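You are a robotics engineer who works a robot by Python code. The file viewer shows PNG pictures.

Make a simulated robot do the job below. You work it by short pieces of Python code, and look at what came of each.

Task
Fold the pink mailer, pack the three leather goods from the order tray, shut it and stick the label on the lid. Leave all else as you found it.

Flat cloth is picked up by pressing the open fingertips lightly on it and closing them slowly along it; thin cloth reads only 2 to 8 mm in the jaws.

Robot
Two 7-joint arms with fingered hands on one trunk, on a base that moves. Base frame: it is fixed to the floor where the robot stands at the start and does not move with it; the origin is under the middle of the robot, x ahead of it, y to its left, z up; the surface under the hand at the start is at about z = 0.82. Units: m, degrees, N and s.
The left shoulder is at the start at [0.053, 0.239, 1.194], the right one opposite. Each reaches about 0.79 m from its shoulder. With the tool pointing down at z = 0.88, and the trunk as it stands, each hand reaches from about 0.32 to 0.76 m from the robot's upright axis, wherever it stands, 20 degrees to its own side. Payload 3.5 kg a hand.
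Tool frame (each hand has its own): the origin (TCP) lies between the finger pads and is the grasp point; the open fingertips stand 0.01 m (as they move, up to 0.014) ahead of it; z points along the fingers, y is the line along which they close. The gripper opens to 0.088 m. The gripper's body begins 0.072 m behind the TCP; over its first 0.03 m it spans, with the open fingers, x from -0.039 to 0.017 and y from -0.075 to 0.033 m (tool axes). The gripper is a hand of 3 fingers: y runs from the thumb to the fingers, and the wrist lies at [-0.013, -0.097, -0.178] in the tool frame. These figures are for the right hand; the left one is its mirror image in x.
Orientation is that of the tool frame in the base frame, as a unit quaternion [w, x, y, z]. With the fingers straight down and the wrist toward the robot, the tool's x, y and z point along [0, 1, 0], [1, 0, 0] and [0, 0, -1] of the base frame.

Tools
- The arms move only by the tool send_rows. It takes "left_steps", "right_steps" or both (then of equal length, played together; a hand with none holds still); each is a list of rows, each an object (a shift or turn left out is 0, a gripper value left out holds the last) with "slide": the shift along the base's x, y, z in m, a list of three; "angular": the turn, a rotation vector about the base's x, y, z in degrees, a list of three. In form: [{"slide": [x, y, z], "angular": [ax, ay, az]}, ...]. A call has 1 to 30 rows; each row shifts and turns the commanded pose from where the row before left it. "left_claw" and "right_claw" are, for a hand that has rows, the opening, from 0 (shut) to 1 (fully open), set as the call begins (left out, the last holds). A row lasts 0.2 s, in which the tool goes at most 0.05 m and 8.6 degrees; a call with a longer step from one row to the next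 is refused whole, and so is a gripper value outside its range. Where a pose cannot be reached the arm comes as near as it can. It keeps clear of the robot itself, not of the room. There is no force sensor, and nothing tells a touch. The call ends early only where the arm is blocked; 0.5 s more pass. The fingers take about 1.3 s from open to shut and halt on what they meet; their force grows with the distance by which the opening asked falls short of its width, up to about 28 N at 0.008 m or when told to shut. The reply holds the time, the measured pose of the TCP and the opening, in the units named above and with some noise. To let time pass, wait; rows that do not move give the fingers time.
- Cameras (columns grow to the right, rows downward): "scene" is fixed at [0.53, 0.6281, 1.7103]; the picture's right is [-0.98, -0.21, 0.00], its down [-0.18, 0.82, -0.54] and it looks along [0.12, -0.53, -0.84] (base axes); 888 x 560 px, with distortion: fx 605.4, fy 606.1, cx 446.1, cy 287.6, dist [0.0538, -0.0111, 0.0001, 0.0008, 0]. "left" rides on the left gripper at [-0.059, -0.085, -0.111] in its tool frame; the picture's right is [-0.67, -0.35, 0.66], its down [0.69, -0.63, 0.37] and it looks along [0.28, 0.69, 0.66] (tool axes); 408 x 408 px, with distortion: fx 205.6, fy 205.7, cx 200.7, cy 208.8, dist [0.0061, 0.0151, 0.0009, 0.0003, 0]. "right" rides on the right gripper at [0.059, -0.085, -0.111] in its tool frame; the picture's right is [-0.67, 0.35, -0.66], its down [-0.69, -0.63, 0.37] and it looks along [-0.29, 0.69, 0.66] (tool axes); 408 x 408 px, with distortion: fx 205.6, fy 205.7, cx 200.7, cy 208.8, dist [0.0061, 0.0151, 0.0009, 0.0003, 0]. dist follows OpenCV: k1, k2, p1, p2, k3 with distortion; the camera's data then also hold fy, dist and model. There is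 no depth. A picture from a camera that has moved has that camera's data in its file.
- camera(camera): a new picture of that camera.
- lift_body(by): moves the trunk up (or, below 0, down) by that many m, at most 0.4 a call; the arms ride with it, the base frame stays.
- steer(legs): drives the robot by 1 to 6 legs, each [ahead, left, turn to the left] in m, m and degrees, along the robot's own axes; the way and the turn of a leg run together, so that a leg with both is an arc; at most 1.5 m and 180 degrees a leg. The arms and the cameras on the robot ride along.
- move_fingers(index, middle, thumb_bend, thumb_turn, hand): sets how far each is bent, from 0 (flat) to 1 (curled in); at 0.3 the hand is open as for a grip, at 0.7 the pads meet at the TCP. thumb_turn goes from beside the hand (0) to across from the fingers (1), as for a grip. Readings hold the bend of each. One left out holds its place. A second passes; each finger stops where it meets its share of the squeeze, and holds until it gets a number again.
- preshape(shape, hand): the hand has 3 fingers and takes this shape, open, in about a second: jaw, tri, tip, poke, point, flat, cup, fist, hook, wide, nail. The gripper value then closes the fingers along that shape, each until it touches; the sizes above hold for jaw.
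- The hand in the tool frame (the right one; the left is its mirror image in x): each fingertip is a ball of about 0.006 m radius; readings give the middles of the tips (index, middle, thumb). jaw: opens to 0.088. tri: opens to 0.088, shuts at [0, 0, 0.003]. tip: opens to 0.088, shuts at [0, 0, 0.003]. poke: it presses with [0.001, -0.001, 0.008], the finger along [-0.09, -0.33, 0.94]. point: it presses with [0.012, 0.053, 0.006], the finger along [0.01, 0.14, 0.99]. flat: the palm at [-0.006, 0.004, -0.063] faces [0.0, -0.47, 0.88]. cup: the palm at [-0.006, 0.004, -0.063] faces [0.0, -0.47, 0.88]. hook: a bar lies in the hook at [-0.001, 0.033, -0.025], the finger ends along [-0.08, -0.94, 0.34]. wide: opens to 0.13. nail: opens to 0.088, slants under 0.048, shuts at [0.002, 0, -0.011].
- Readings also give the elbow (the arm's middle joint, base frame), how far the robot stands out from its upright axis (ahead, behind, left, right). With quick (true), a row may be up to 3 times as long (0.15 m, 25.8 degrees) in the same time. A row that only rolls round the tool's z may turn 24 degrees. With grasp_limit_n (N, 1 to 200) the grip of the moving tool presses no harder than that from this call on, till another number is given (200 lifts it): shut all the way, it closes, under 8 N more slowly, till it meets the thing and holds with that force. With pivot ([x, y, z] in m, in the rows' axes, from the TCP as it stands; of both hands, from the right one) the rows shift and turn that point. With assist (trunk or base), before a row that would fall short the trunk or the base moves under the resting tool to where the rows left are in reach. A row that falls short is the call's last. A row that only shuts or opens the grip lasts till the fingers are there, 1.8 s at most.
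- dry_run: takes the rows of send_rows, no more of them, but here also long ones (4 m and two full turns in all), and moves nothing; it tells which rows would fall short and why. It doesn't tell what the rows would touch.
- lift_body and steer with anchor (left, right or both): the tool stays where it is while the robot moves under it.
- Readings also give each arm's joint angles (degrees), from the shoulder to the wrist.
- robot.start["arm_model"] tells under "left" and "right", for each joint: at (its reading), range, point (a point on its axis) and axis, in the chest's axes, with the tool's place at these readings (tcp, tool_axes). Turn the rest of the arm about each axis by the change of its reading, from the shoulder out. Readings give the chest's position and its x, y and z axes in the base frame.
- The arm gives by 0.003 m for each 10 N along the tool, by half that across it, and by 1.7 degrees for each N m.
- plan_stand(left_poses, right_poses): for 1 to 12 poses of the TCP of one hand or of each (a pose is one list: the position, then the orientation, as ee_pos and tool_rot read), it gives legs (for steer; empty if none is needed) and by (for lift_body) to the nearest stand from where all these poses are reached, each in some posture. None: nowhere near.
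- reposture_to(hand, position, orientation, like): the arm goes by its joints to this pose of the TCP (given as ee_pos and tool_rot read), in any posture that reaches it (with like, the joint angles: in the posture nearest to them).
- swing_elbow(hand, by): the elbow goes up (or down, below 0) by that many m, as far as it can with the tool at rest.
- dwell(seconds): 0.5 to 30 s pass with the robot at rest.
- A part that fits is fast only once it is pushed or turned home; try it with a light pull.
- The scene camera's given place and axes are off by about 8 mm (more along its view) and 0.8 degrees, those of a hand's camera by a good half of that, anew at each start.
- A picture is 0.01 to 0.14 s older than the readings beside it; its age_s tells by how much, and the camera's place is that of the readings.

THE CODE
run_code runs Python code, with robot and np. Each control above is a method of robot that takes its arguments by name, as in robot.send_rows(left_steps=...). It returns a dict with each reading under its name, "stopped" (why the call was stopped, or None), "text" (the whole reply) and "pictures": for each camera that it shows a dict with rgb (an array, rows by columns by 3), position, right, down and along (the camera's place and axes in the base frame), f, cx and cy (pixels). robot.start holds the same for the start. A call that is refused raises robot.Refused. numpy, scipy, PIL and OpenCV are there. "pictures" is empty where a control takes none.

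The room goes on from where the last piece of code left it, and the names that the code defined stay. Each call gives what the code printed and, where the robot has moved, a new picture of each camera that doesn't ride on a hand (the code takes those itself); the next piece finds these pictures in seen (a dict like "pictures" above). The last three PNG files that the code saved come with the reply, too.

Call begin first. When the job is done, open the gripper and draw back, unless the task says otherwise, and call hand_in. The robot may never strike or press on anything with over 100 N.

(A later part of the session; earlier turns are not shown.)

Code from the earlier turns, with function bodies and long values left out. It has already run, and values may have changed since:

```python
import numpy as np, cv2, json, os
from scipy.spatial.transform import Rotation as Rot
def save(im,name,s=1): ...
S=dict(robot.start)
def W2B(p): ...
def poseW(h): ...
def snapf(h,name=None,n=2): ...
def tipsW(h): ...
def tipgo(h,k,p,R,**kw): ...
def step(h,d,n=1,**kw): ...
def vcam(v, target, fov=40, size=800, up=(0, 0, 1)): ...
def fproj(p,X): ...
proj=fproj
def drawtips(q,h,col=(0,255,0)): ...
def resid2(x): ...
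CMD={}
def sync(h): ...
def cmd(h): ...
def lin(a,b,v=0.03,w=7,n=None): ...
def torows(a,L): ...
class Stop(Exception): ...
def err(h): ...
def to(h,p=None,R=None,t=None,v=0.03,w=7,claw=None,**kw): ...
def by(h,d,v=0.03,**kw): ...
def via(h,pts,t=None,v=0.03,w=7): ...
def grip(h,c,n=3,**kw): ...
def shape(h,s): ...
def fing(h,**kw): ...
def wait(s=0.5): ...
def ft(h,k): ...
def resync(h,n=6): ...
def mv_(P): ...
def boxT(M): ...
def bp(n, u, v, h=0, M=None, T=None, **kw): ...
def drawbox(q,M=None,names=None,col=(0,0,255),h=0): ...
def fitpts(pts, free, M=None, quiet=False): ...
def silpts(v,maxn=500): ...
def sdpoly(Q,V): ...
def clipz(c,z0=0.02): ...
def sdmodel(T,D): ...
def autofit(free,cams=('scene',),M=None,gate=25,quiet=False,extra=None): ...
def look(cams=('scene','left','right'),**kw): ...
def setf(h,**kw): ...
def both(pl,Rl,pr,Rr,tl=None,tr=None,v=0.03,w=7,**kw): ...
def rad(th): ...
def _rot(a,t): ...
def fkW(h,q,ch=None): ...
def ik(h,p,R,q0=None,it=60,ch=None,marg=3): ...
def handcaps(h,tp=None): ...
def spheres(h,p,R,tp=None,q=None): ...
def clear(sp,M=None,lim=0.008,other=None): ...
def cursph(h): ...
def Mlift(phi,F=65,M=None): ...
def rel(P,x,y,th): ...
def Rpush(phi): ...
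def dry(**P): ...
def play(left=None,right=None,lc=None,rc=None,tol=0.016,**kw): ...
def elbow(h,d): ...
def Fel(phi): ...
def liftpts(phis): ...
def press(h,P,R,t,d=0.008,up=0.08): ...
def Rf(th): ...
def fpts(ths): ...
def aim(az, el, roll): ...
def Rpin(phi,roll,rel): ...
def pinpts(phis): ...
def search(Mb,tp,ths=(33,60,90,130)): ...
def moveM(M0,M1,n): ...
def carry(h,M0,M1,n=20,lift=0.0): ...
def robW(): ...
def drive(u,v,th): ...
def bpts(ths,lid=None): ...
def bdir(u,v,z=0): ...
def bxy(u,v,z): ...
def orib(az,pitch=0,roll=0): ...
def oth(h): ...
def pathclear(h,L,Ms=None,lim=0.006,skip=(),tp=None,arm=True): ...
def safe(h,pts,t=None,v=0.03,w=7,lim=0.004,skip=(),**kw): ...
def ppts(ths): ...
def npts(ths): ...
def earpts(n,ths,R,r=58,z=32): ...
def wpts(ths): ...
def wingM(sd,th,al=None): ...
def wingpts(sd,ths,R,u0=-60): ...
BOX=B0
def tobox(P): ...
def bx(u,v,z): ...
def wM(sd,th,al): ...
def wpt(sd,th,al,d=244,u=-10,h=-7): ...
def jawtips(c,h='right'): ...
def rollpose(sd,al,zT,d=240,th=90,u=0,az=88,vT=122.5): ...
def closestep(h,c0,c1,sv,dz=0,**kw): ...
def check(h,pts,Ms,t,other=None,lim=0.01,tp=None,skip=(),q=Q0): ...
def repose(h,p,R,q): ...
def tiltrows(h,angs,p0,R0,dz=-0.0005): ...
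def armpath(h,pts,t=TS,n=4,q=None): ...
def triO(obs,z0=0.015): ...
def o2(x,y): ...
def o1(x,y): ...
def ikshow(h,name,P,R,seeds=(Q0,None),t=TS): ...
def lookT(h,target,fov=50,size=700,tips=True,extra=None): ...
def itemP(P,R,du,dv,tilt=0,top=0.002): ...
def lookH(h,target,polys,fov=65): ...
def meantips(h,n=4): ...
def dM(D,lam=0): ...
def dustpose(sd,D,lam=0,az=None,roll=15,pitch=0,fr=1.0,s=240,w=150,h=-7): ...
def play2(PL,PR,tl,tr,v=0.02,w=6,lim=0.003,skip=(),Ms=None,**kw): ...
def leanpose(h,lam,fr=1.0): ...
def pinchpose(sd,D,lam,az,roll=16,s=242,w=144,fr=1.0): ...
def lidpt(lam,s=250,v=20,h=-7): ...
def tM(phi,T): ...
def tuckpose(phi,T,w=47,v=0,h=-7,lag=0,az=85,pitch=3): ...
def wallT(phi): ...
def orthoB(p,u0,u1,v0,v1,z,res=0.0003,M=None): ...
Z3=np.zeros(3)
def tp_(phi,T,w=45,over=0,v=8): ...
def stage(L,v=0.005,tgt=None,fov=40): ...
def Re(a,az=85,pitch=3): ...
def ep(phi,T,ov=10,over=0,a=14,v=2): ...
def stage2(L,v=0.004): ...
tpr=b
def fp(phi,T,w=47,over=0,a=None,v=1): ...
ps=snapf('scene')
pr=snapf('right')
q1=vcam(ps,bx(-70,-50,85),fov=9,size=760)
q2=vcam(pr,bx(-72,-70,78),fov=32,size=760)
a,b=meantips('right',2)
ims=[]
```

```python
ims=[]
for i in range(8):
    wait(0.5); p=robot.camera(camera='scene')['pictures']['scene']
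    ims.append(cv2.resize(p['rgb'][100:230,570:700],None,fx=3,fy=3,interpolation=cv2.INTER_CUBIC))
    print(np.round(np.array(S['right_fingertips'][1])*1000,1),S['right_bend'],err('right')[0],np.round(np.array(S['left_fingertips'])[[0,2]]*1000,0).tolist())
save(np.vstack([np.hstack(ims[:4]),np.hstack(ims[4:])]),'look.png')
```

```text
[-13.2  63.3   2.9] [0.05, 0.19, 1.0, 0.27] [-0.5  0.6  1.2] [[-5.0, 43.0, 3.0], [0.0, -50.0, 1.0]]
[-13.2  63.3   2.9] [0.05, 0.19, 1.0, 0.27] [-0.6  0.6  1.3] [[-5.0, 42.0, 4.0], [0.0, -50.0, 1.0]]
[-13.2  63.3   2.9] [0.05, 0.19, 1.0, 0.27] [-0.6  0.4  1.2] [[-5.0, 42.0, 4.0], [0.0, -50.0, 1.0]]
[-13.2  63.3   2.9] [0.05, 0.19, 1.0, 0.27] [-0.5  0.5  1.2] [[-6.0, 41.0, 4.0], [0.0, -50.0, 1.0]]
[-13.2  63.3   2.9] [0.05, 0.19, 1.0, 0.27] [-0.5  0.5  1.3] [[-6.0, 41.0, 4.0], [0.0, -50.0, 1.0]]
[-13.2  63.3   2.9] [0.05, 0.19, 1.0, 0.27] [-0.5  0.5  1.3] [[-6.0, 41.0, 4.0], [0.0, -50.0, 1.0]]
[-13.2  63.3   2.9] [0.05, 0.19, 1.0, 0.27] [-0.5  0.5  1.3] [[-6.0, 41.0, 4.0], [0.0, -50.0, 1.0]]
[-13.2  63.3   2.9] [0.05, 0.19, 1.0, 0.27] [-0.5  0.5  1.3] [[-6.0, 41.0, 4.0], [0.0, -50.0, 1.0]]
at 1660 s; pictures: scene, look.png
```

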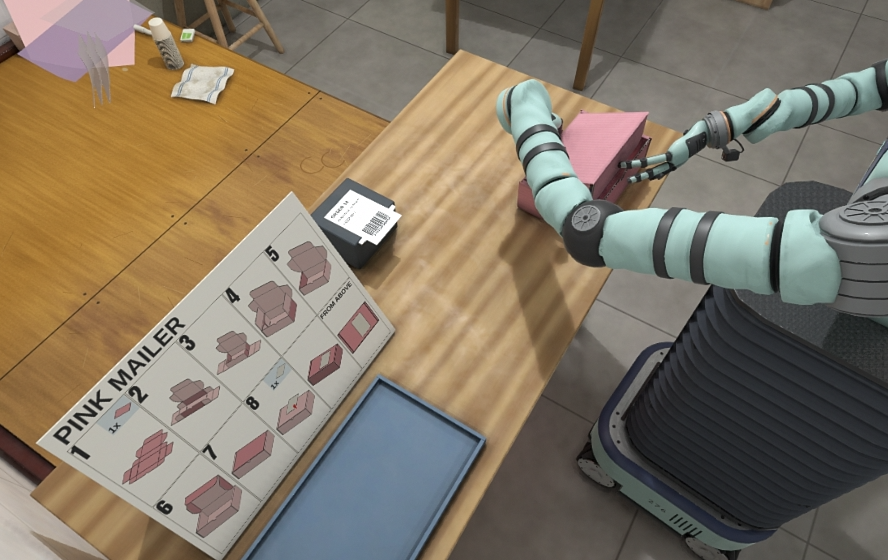

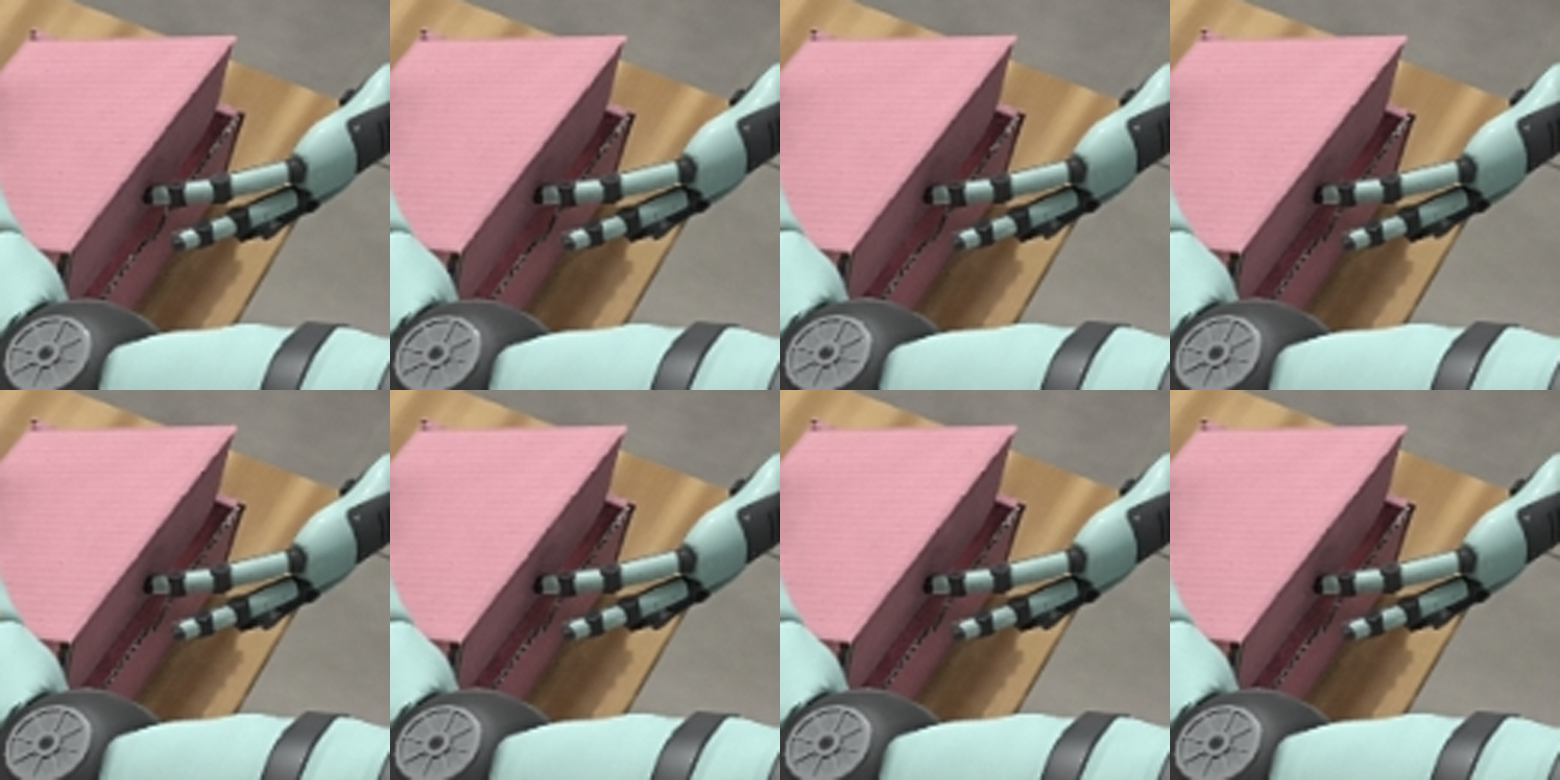

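```python
p,R=CMD['right']
play(right=via('right',[(p+bdir(-0.001,0,-0.008),R),(p+bdir(-0.005,0,-0.017),R)],t=Z3,v=0.004))
a,b=meantips('right',3); print(tobox(a).round(1),(b*1000).round(1),err('right'))
BOX.update(lid=68,T=102)
look(cams=('scene','right'),target=bx(-60,-40,80))
```

```text
[[ -97.8   13.8   70.2]
 [ -64.2   -6.7   86.8]
 [-124.6  -28.3   58.2]] [[  9.   76.5 -16. ]
 [-23.   57.4   5. ]
 [ 28.5  33.7 -36.5]] (array([-0.4, -0.7, -0.3]), array([-0.2, -0.2,  0.2]))
at 1663 s; pictures: scene, look.png
```

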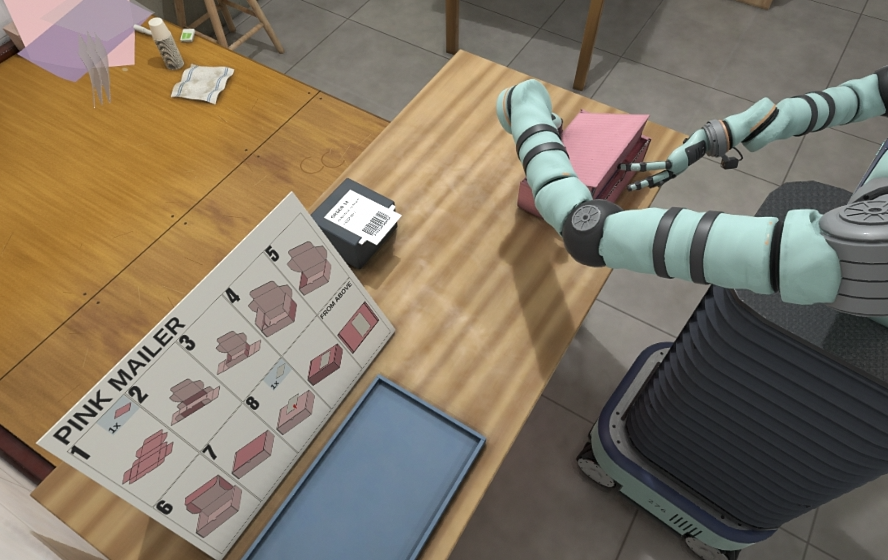

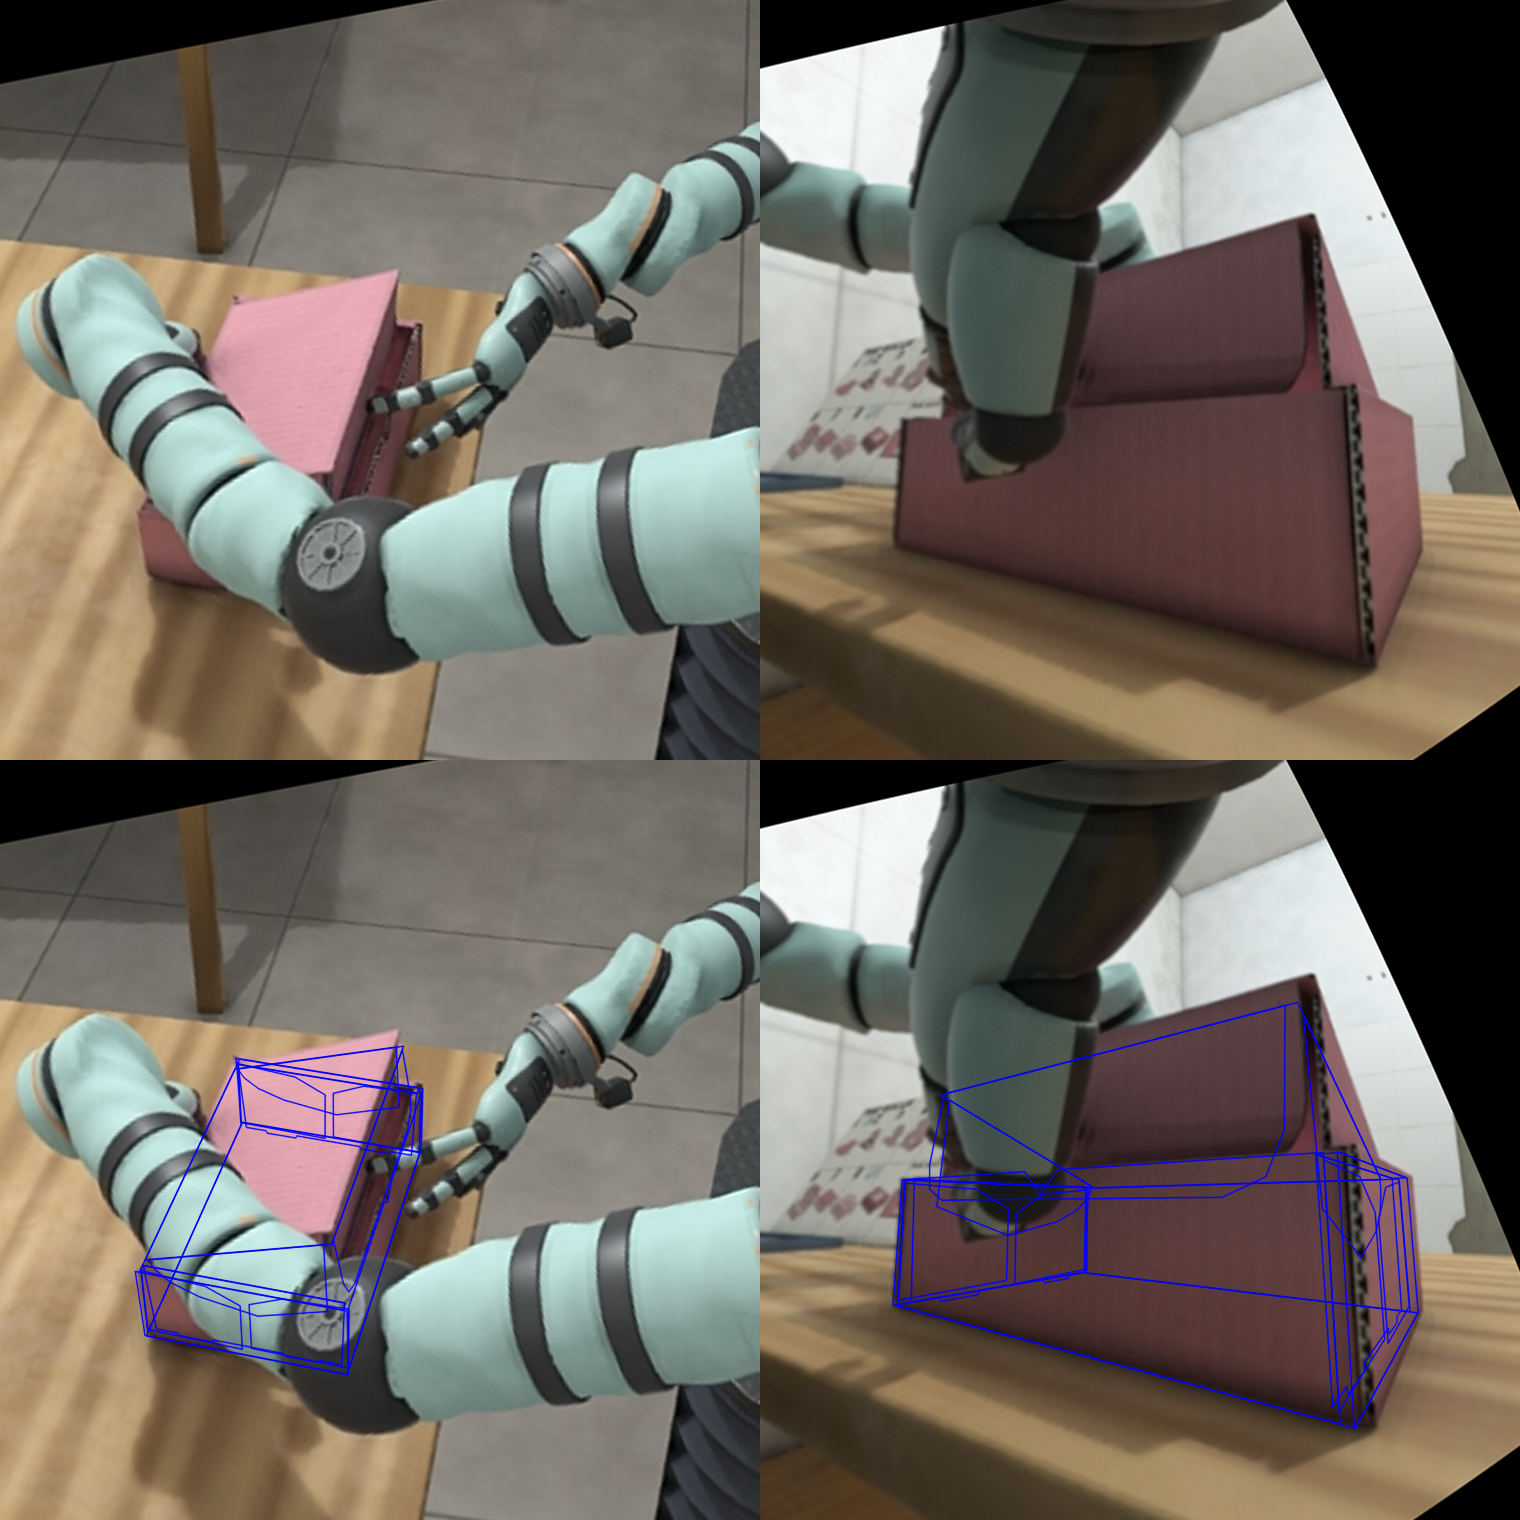

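```python
p,R=CMD['right']
play(right=via('right',[(p+bdir(-0.005,0,-0.010),R)],t=Z3,v=0.004))
a,b=meantips('right',3); print(tobox(a).round(1),(b*1000).round(1),err('right'))
BOX.update(lid=67,T=108,yaw=5.4,u=-0.008,v=-0.113)
look(cams=('scene','right'),target=bx(-60,-40,80))
r=autofit(['u','v','yaw','lid'],cams=('scene','right'))
```

```text
[[-102.8   15.3   62.1]
 [ -67.8   -7.7   78.9]
 [-129.7  -26.7   50. ]] [[  9.   76.5 -16. ]
 [-24.   55.1   6.1]
 [ 28.5  33.7 -36.5]] (array([-0.8,  0.9,  1.5]), array([-0.1, -0.3, -0.1]))
{'u': -0.007, 'v': -0.116, 'yaw': 6.3, 'lid': 66.3} sig [0.4 0.4 0.2 0.3] n 147 med 0.21 in2mm 0.97
at 1666 s; pictures: scene, look.png
```

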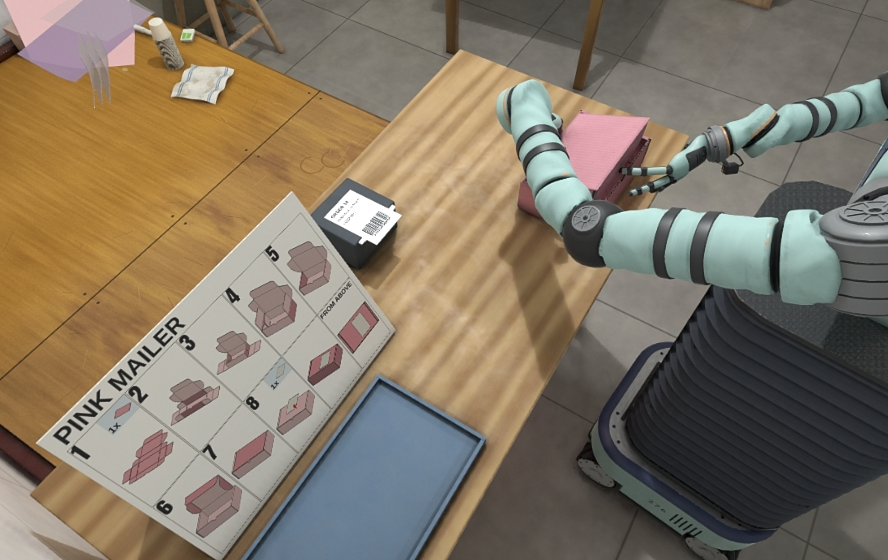

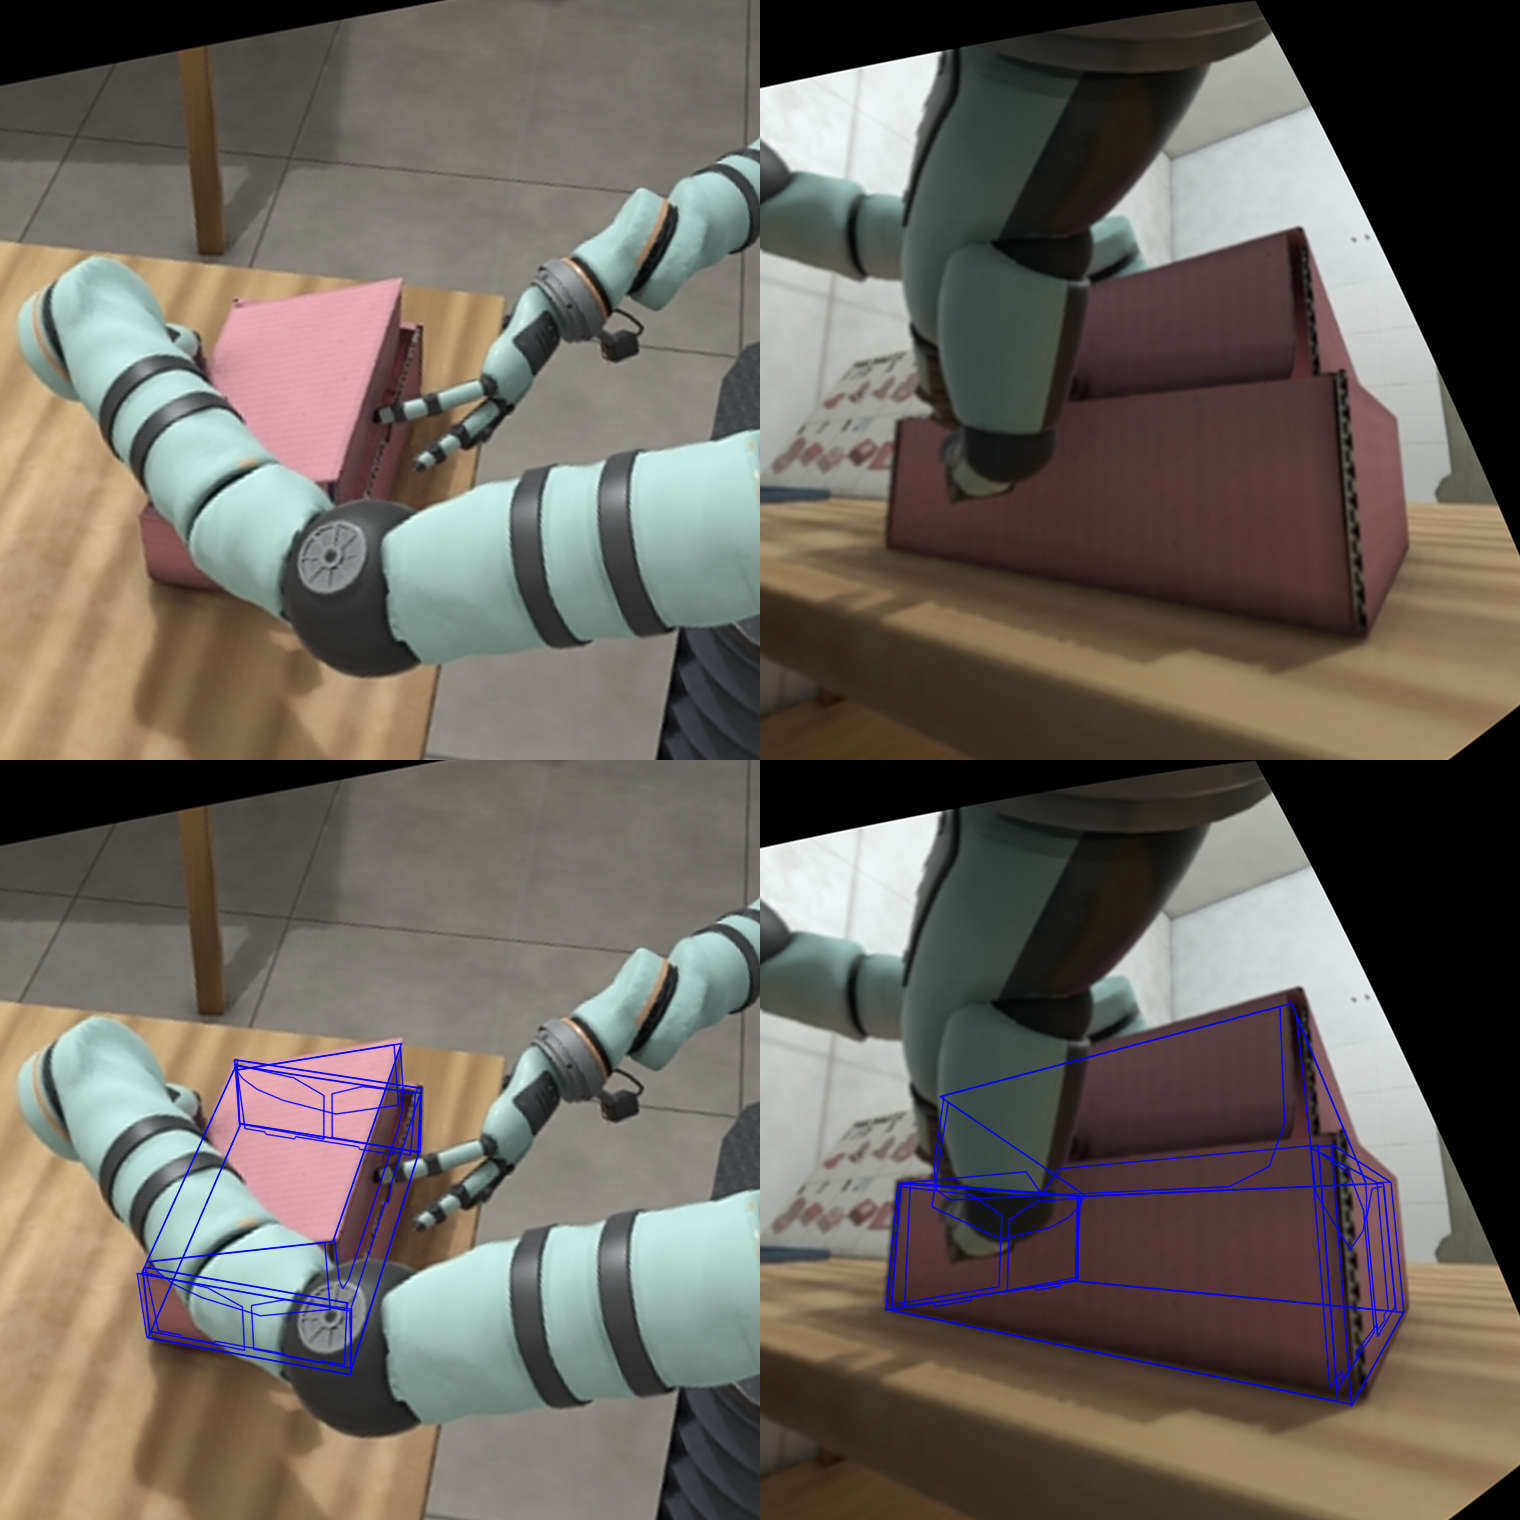

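```python
BOX.update(r)
p,R=CMD['right']
play(right=via('right',[(p+bdir(-0.016,0,0.000),R)],t=Z3,v=0.003))
play(right=via('right',[(p+bdir(-0.05,0,0.012),R)],t=Z3,v=0.01))
a,b=meantips('right',2); print(tobox(a).round(1),(b*1000).round(1),err('right'))
BOX.update(T=100)
look(cams=('scene','right'),target=bx(-60,-40,80))
r=autofit(['u','v','yaw','lid'],cams=('scene','right'))
```

```text
[[-153.4   19.6   72.5]
 [-119.    -6.6   88.7]
 [-181.7  -22.5   60.1]] [[  9.   76.5 -16. ]
 [-23.8  52.9   6.5]
 [ 28.7  32.6 -36.3]] (array([-0.9, -1.8, -0.1]), array([-0. , -0.2, -0.2]))
{'u': -0.0093, 'v': -0.115, 'yaw': 6.4, 'lid': 65.7} sig [0.4 0.4 0.2 0.3] n 153 med 0.32 in2mm 0.96
at 1670 s; pictures: scene, look.png
```

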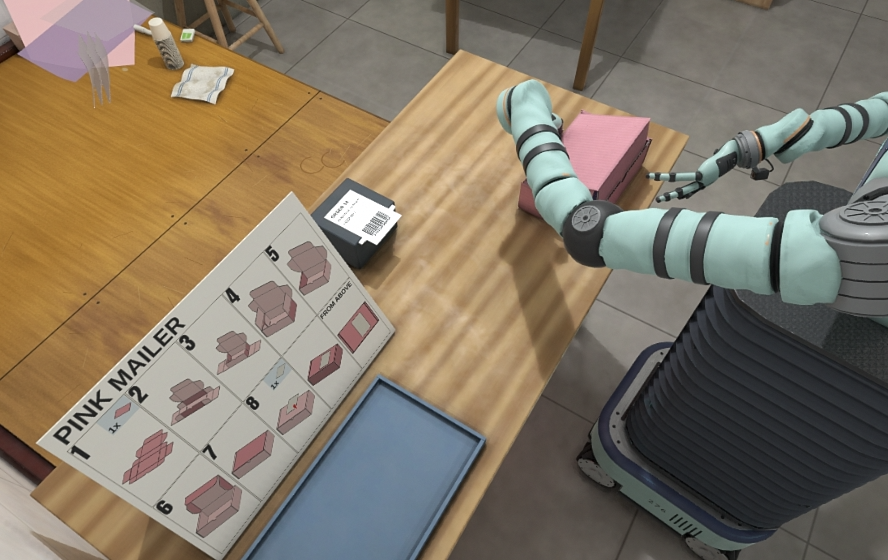

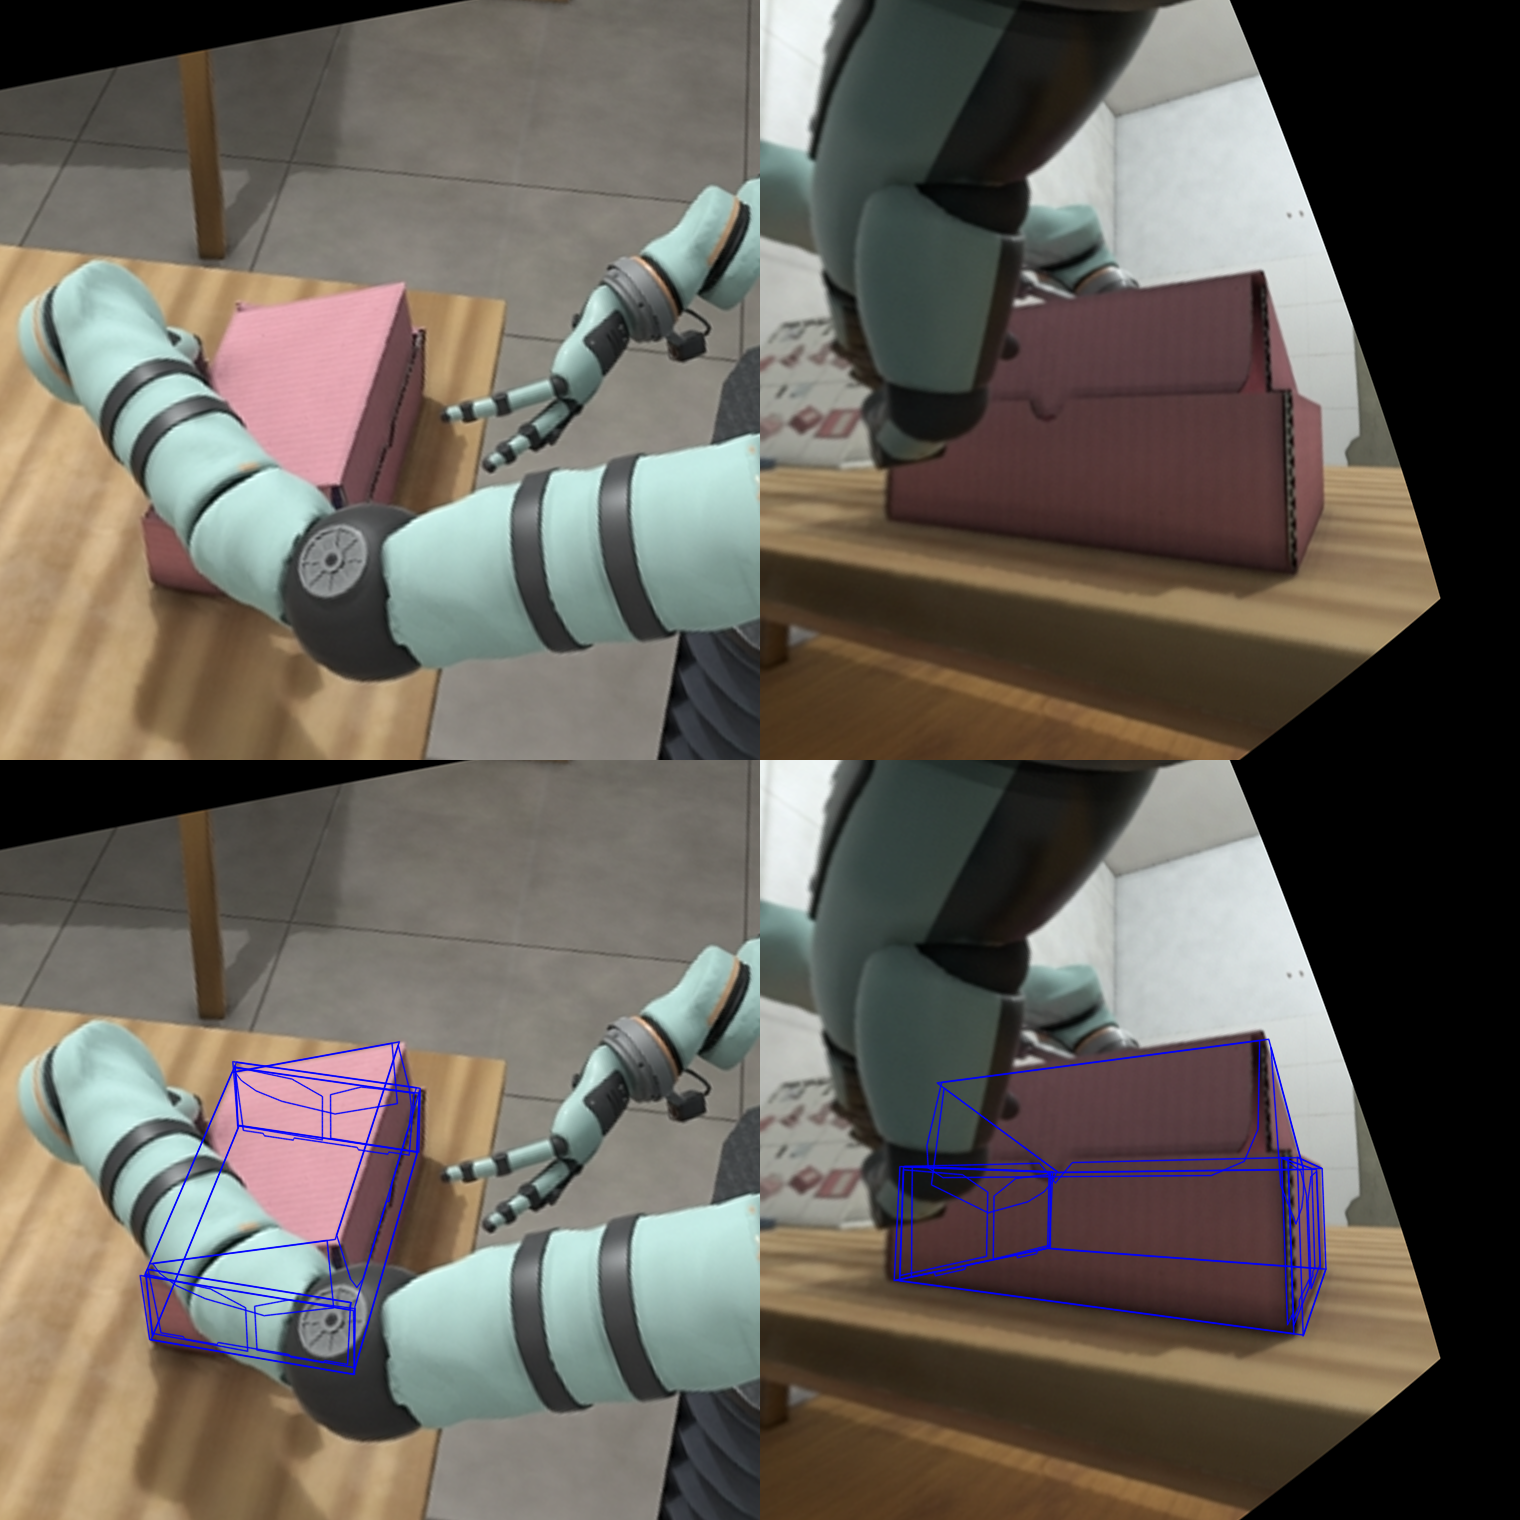

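```python
BOX.update(r)
p,R=CMD['right']
to('right',p+bdir(-0.01,0,0.06),R,v=0.02)
shape('right','jaw'); tpr=np.array(S['right_fingertips']); print(tpr)
def lp(phi,s=265,over=0,v=0,az=88): return bp('lid',s,v,-7+over,M=tM(phi,95)), Rot.from_rotvec(bdir(0,1,0)*np.radians(phi*0.4))*orib(az,0,0)
TJ=np.array([0,0,0.0025])
LP=[lp(23,over=-25),lp(23),lp(15),lp(8),lp(0)]
for (P,R),phi in zip(LP,(23,23,15,8,0)):
    print(tobox(P).round(0),[tobox(P+R.apply(t-TJ)).round(0) for t in tpr])
    check('right',[(P,R)],[tM(phi,95)],TJ,tp=tpr,lim=0.02,other=cursph('left'))
print(tobox(poseW('right')[0]))
```

```text
right hand would fall short: row 4 (row 4: joint 4 at its end (1 is at the shoulder); short by 0.012 m and 0.0 degrees; the last pose is in reach with the trunk moved by 0.05 m; with assist the robot looks for a place from which the rows are in reach)
right fingertips at the last pose, as now bent (base frame): [[0.312, -0.15, 0.953], [0.335, -0.187, 0.969], [0.271, -0.178, 0.94]]
Traceback (most recent call last):
  File "code200", line 3, in <module>
    to('right',p+bdir(-0.01,0,0.06),R,v=0.02)
    ~~^^^^^^^^^^^^^^^^^^^^^^^^^^^^^^^^^^^^^^^
  File "code40", line 11, in play
    if 'every row is in reach' not in t: print(t); raise Stop('dry run')
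                                                   ^^^^^^^^^^^^^^^^^^^^^
Stop: dry run
at 1670 s; pictures: scene
```

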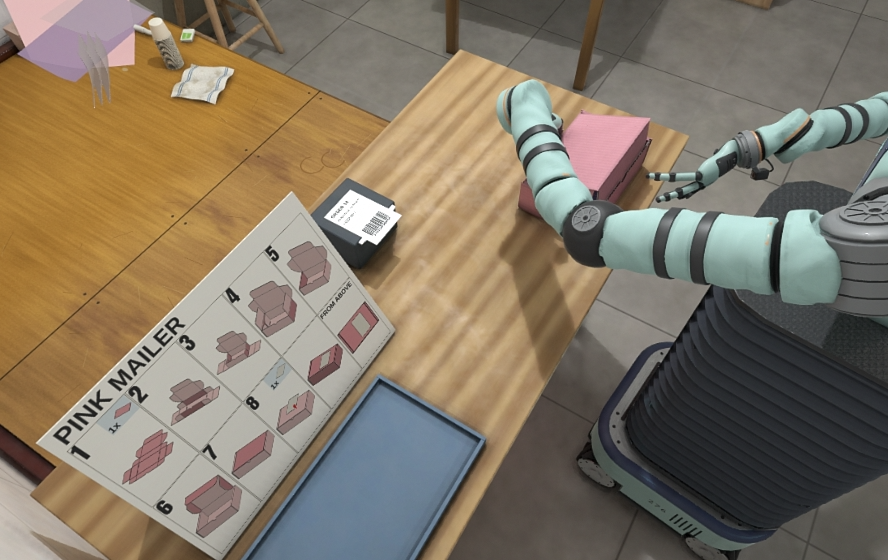

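```python
t=np.array(S['right_fingertips'][1])
pts=[(bx(-112,-5,100),Re(30)),(bx(-105,-5,135),Re(0)),(bx(-80,10,165),Re(-5))]
L=armpath('right',pts,t=t)
print(pathclear('right',L,lim=0.012))
```

```text
0 [-0.138 -0.186  0.07 ] [  7.  44. -47. 137.  14. -44. -23.] 0.0 el [-0.39 -0.56  0.14] wr [-0.27 -0.3   0.17]
4 [-0.141 -0.186  0.089] [ 26.  50. -46. 139.  56. -65.  -6.] 0.0 el [-0.3  -0.57  0.19] wr [-0.21 -0.3   0.24]
8 [-0.137 -0.186  0.129] [ 45.  54. -46. 130.  94. -73.   3.] 0.0 el [-0.23 -0.56  0.25] wr [-0.14 -0.29  0.3 ]
11 [-0.112 -0.168  0.171] [ 58.  51. -48. 118. 114. -79.   5.] 0.0 el [-0.19 -0.53  0.28] wr [-0.08 -0.27  0.34]
every row is in reach
right fingertips at the last pose, as now bent (base frame): [[0.365, -0.156, 1.012], [0.383, -0.189, 0.985], [0.329, -0.186, 1.031]]
{}
at 1670 s; pictures: scene
```

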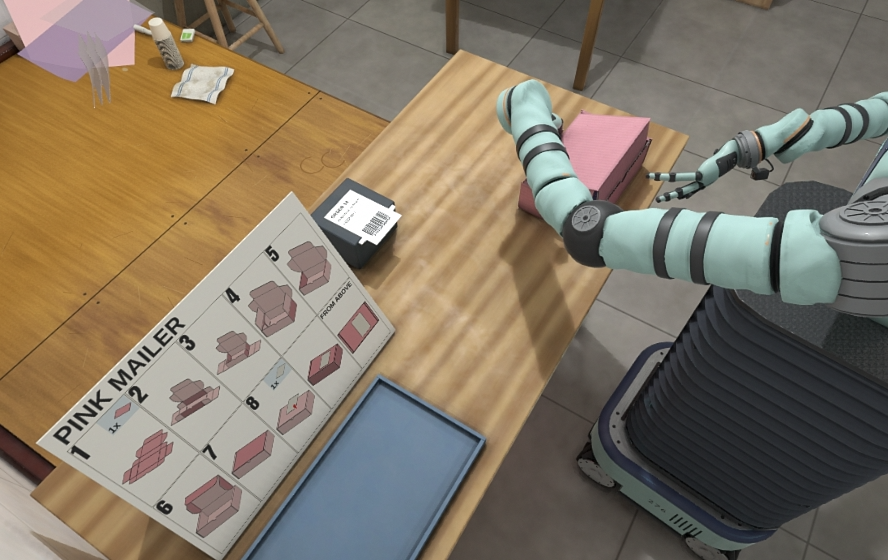

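```python
safe('right',pts,t=t,v=0.02,w=5,lim=0.012)
shape('right','jaw'); tpr=np.array(S['right_fingertips']); print(tpr)
def lp(phi,s=265,over=0,v=0,az=88): return bp('lid',s,v,-7+over,M=tM(phi,95)), Rot.from_rotvec(bdir(0,1,0)*np.radians(phi*0.4))*orib(az,0,0)
TJ=np.array([0,0,0.0025])
LP=[lp(23,over=-25),lp(23),lp(15),lp(8),lp(0)]
for (P,R),phi in zip(LP,(23,23,15,8,0)):
    print(tobox(P).round(0),[tobox(P+R.apply(t-TJ)).round(0) for t in tpr])
    check('right',[(P,R)],[tM(phi,95)],TJ,tp=tpr,lim=0.02,other=cursph('left'))
print(tobox(poseW('right')[0]))
```

```text
[[ 0.0048  0.0466  0.0024]
 [-0.01    0.0496  0.0028]
 [ 0.0043 -0.0491  0.0021]]
[-29.   0. 146.] [array([-32.,  47., 147.]), array([-17.,  49., 144.]), array([-35., -49., 148.])]
[-0.038 -0.118  0.149] [ 64.  33. -48.  89. 120. -91.  -3.] 0.0 {}
[-39.   0. 123.] [array([-42.,  47., 124.]), array([-27.,  49., 121.]), array([-45., -49., 125.])]
[-0.047 -0.119  0.126] [ 61.  33. -48.  91. 116. -90.  -4.] 0.0 {('middle2', 'lid'): 2.5, ('thumb2', 'lid'): -1.0, ('index2', 'lid'): -0.7, ('thumb1', 'lid'): 12.2, ('thumb2', 'T'): 8.3, ('index2', 'T'): 11.0, ('thumb1', 'T'): 14.9}
[-45.   0. 107.] [array([-48.,  47., 108.]), array([-34.,  49., 106.]), array([-51., -49., 108.])]
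[-0.054 -0.12   0.11 ] [ 58.  33. -48.  95. 111. -87.  -5.] 0.0 {('middle2', 'lid'): 1.5, ('thumb2', 'lid'): -0.5, ('index2', 'lid'): -0.4, ('thumb1', 'lid'): 12.9, ('thumb2', 'T'): 8.4, ('index2', 'T'): 11.1, ('thumb1', 'T'): 16.1}
[-49.   0.  93.] [array([-52.,  47.,  93.]), array([-37.,  49.,  92.]), array([-55., -49.,  93.])]
[-0.058 -0.12   0.095] [ 55.  33. -48.  97. 105. -85.  -6.] 0.0 {('middle2', 'lid'): 0.7, ('thumb2', 'lid'): -0.1, ('index2', 'lid'): -0.2, ('thumb1', 'lid'): 13.5, ('thumb2', 'T'): 8.6, ('index2', 'T'): 11.2, ('thumb1', 'T'): 17.1}
[-51.   0.  75.] [array([-54.,  47.,  76.]), array([-40.,  49.,  75.]), array([-57., -49.,  76.])]
[-0.06  -0.121  0.078] [ 52.  33. -48.  99. 100. -83.  -8.] 0.0 {('thumb2', 'F'): 12.2, ('index2', 'F'): 14.8, ('middle2', 'lid'): -0.3, ('thumb2', 'lid'): 0.4, ('index2', 'lid'): 0.1, ('thumb1', 'lid'): 14.0, ('thumb2', 'T'): 8.8, ('index2', 'T'): 11.3, ('thumb1', 'T'): 18.2}
[-106.8785  -41.3974  170.7   ]
at 1675 s; pictures: scene
```

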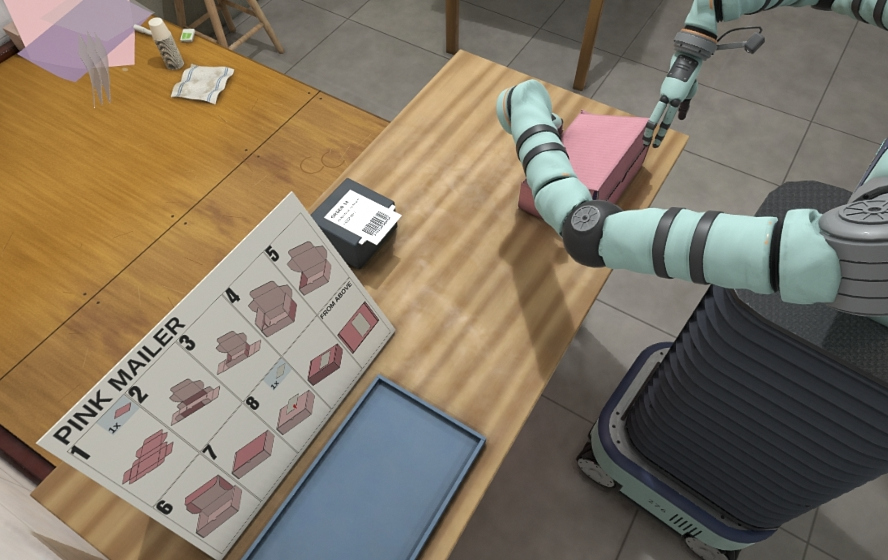

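```python
def lp(phi,s=265,over=0,v=0,az=86): return bp('lid',s,v,-7+over,M=tM(phi,95)), orib(az,0,0)
safe('right',[(bx(-45,0,160),lp(23)[1]),lp(23,over=-10)],t=TJ,v=0.02,lim=0.003)
play(right=via('right',[lp(23),lp(15),lp(8)],t=TJ,v=0.004))
a,b=meantips('right',2); print(tobox(a).round(1),(b*1000).round(1),err('right'))
BOX.update(lid=80,T=95)
look(cams=('scene','right'),target=bx(-40,-30,60))
r=autofit(['u','v','yaw','lid'],cams=('scene','right'))
```

```text
[[-51.6  50.   94.8]
 [-37.1  50.6  93.3]
 [-53.6 -49.2  96.1]] [[  5.4  48.3   2.6]
 [ -9.   50.    4.2]
 [  0.4 -50.7   0.9]] (array([-0.7,  1.2,  2.3]), array([ 0.2, -0.3, -0. ]))
{'u': -0.0087, 'v': -0.1157, 'yaw': 6.4, 'lid': 78.9} sig [0.4 0.6 0.3 0.3] n 185 med 0.32 in2mm 0.9
at 1685 s; pictures: scene, look.png
```

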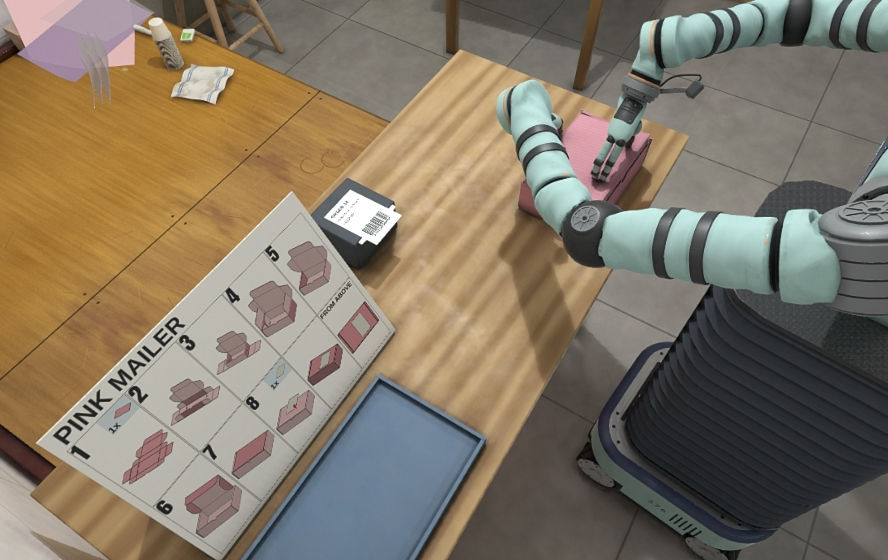

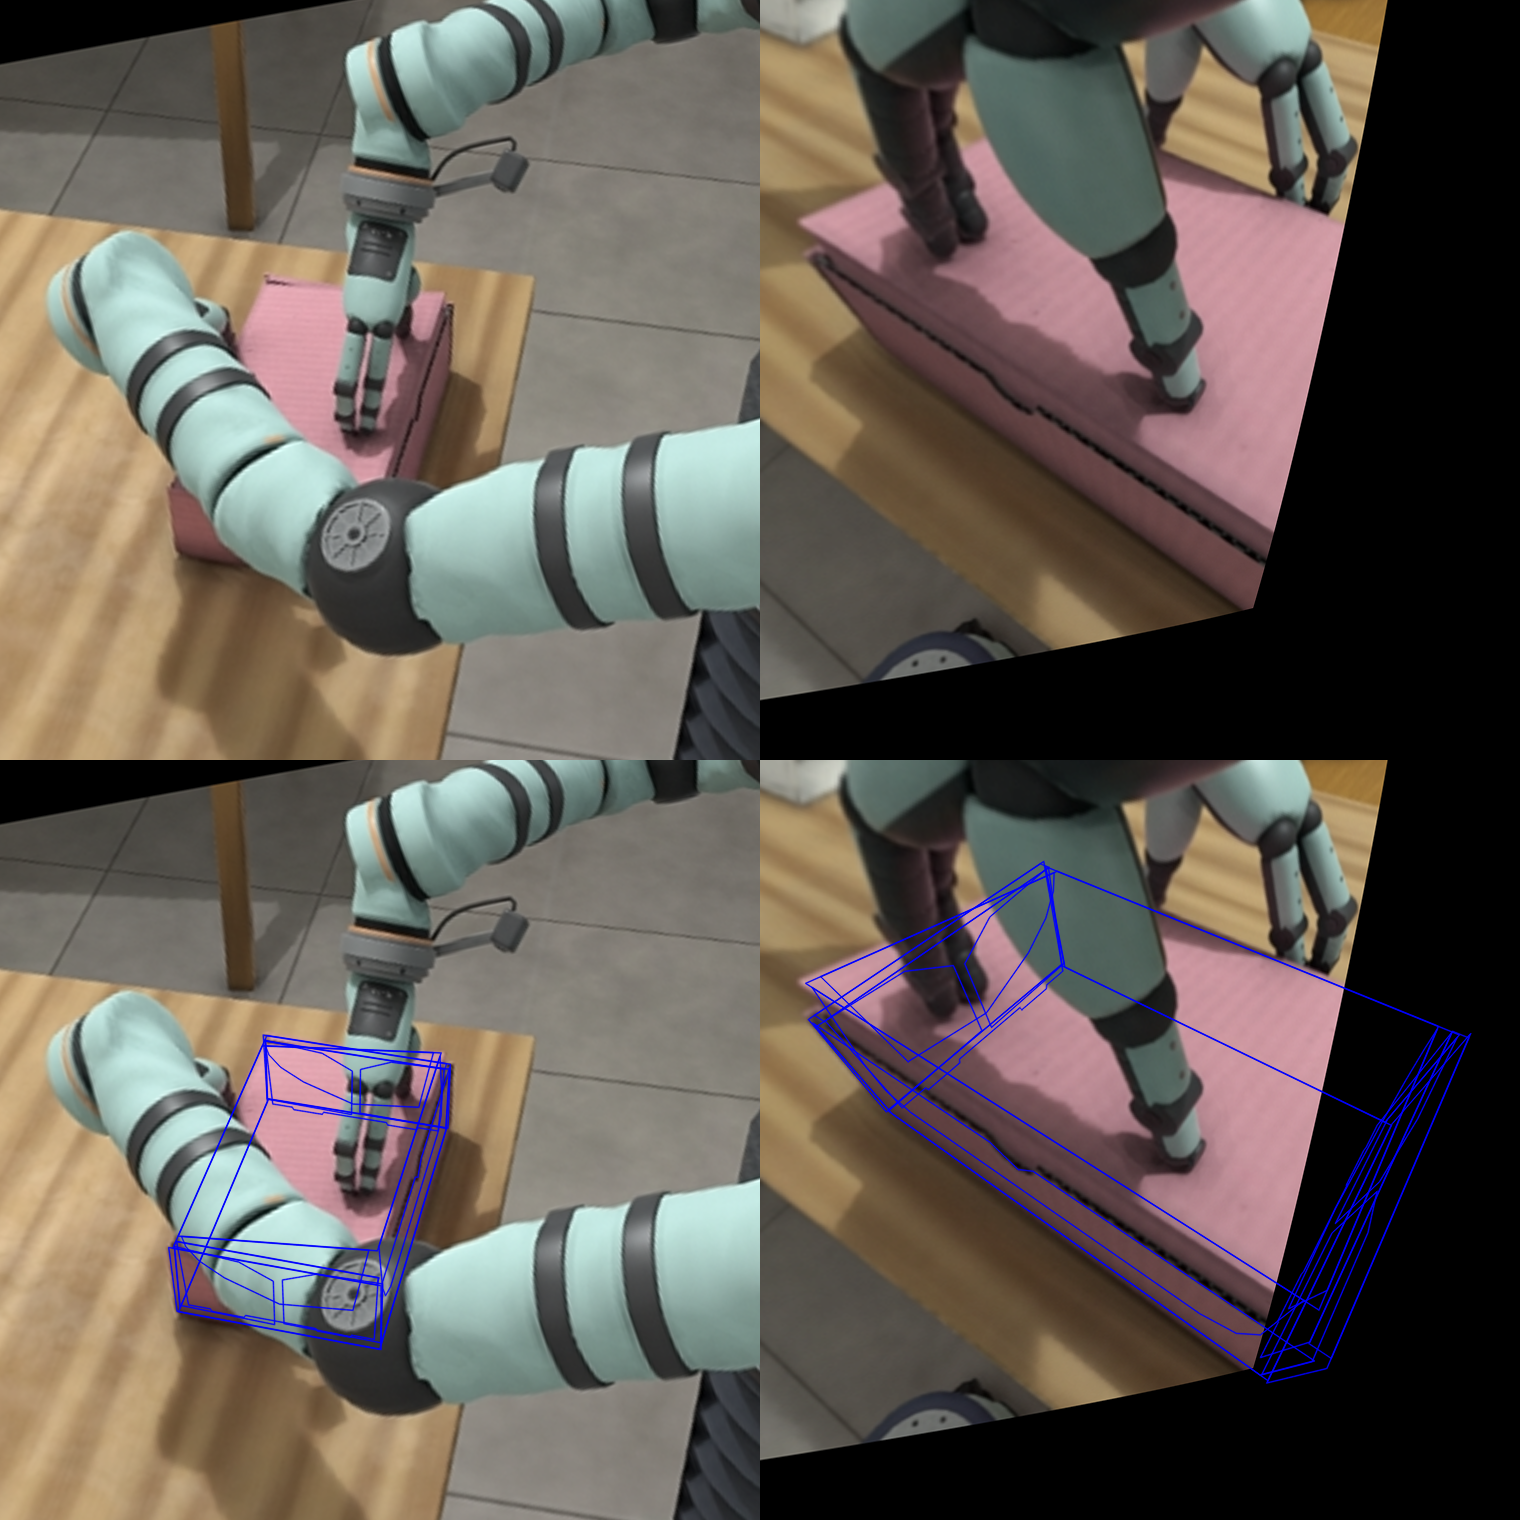

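```python
for phi,o in ((4,0),(1.5,0),(0,0),(0,3)):
    play(right=via('right',[lp(phi,over=o)],t=TJ,v=0.003))
    a,b=meantips('right',1); print(phi,o,'cmd z',tobox(lp(phi,over=o)[0])[2].round(1),tobox(a)[:,2].round(1),err('right'))
BOX.update(lid=88,T=90)
look(cams=('scene','right'),target=bx(-40,-30,60))
```

```text
4 0 cmd z 84.1 [84.9 83.6 85.9] (array([0. , 0.8, 0.4]), array([ 0.1, -0.4, -0. ]))
1.5 0 cmd z 78.7 [80.8 79.1 81.4] (array([0.4, 0.5, 1.5]), array([ 0.3, -0.4, -0. ]))
0 0 cmd z 75.5 [77.2 76.8 78. ] (array([ 1. , -1. ,  1.2]), array([ 0.2, -0.4,  0.1]))
0 3 cmd z 72.5 [75.5 74.3 75.9] (array([0.5, 0.9, 2.3]), array([ 0.5, -0.4, -0.1]))
at 1701 s; pictures: scene, look.png
```

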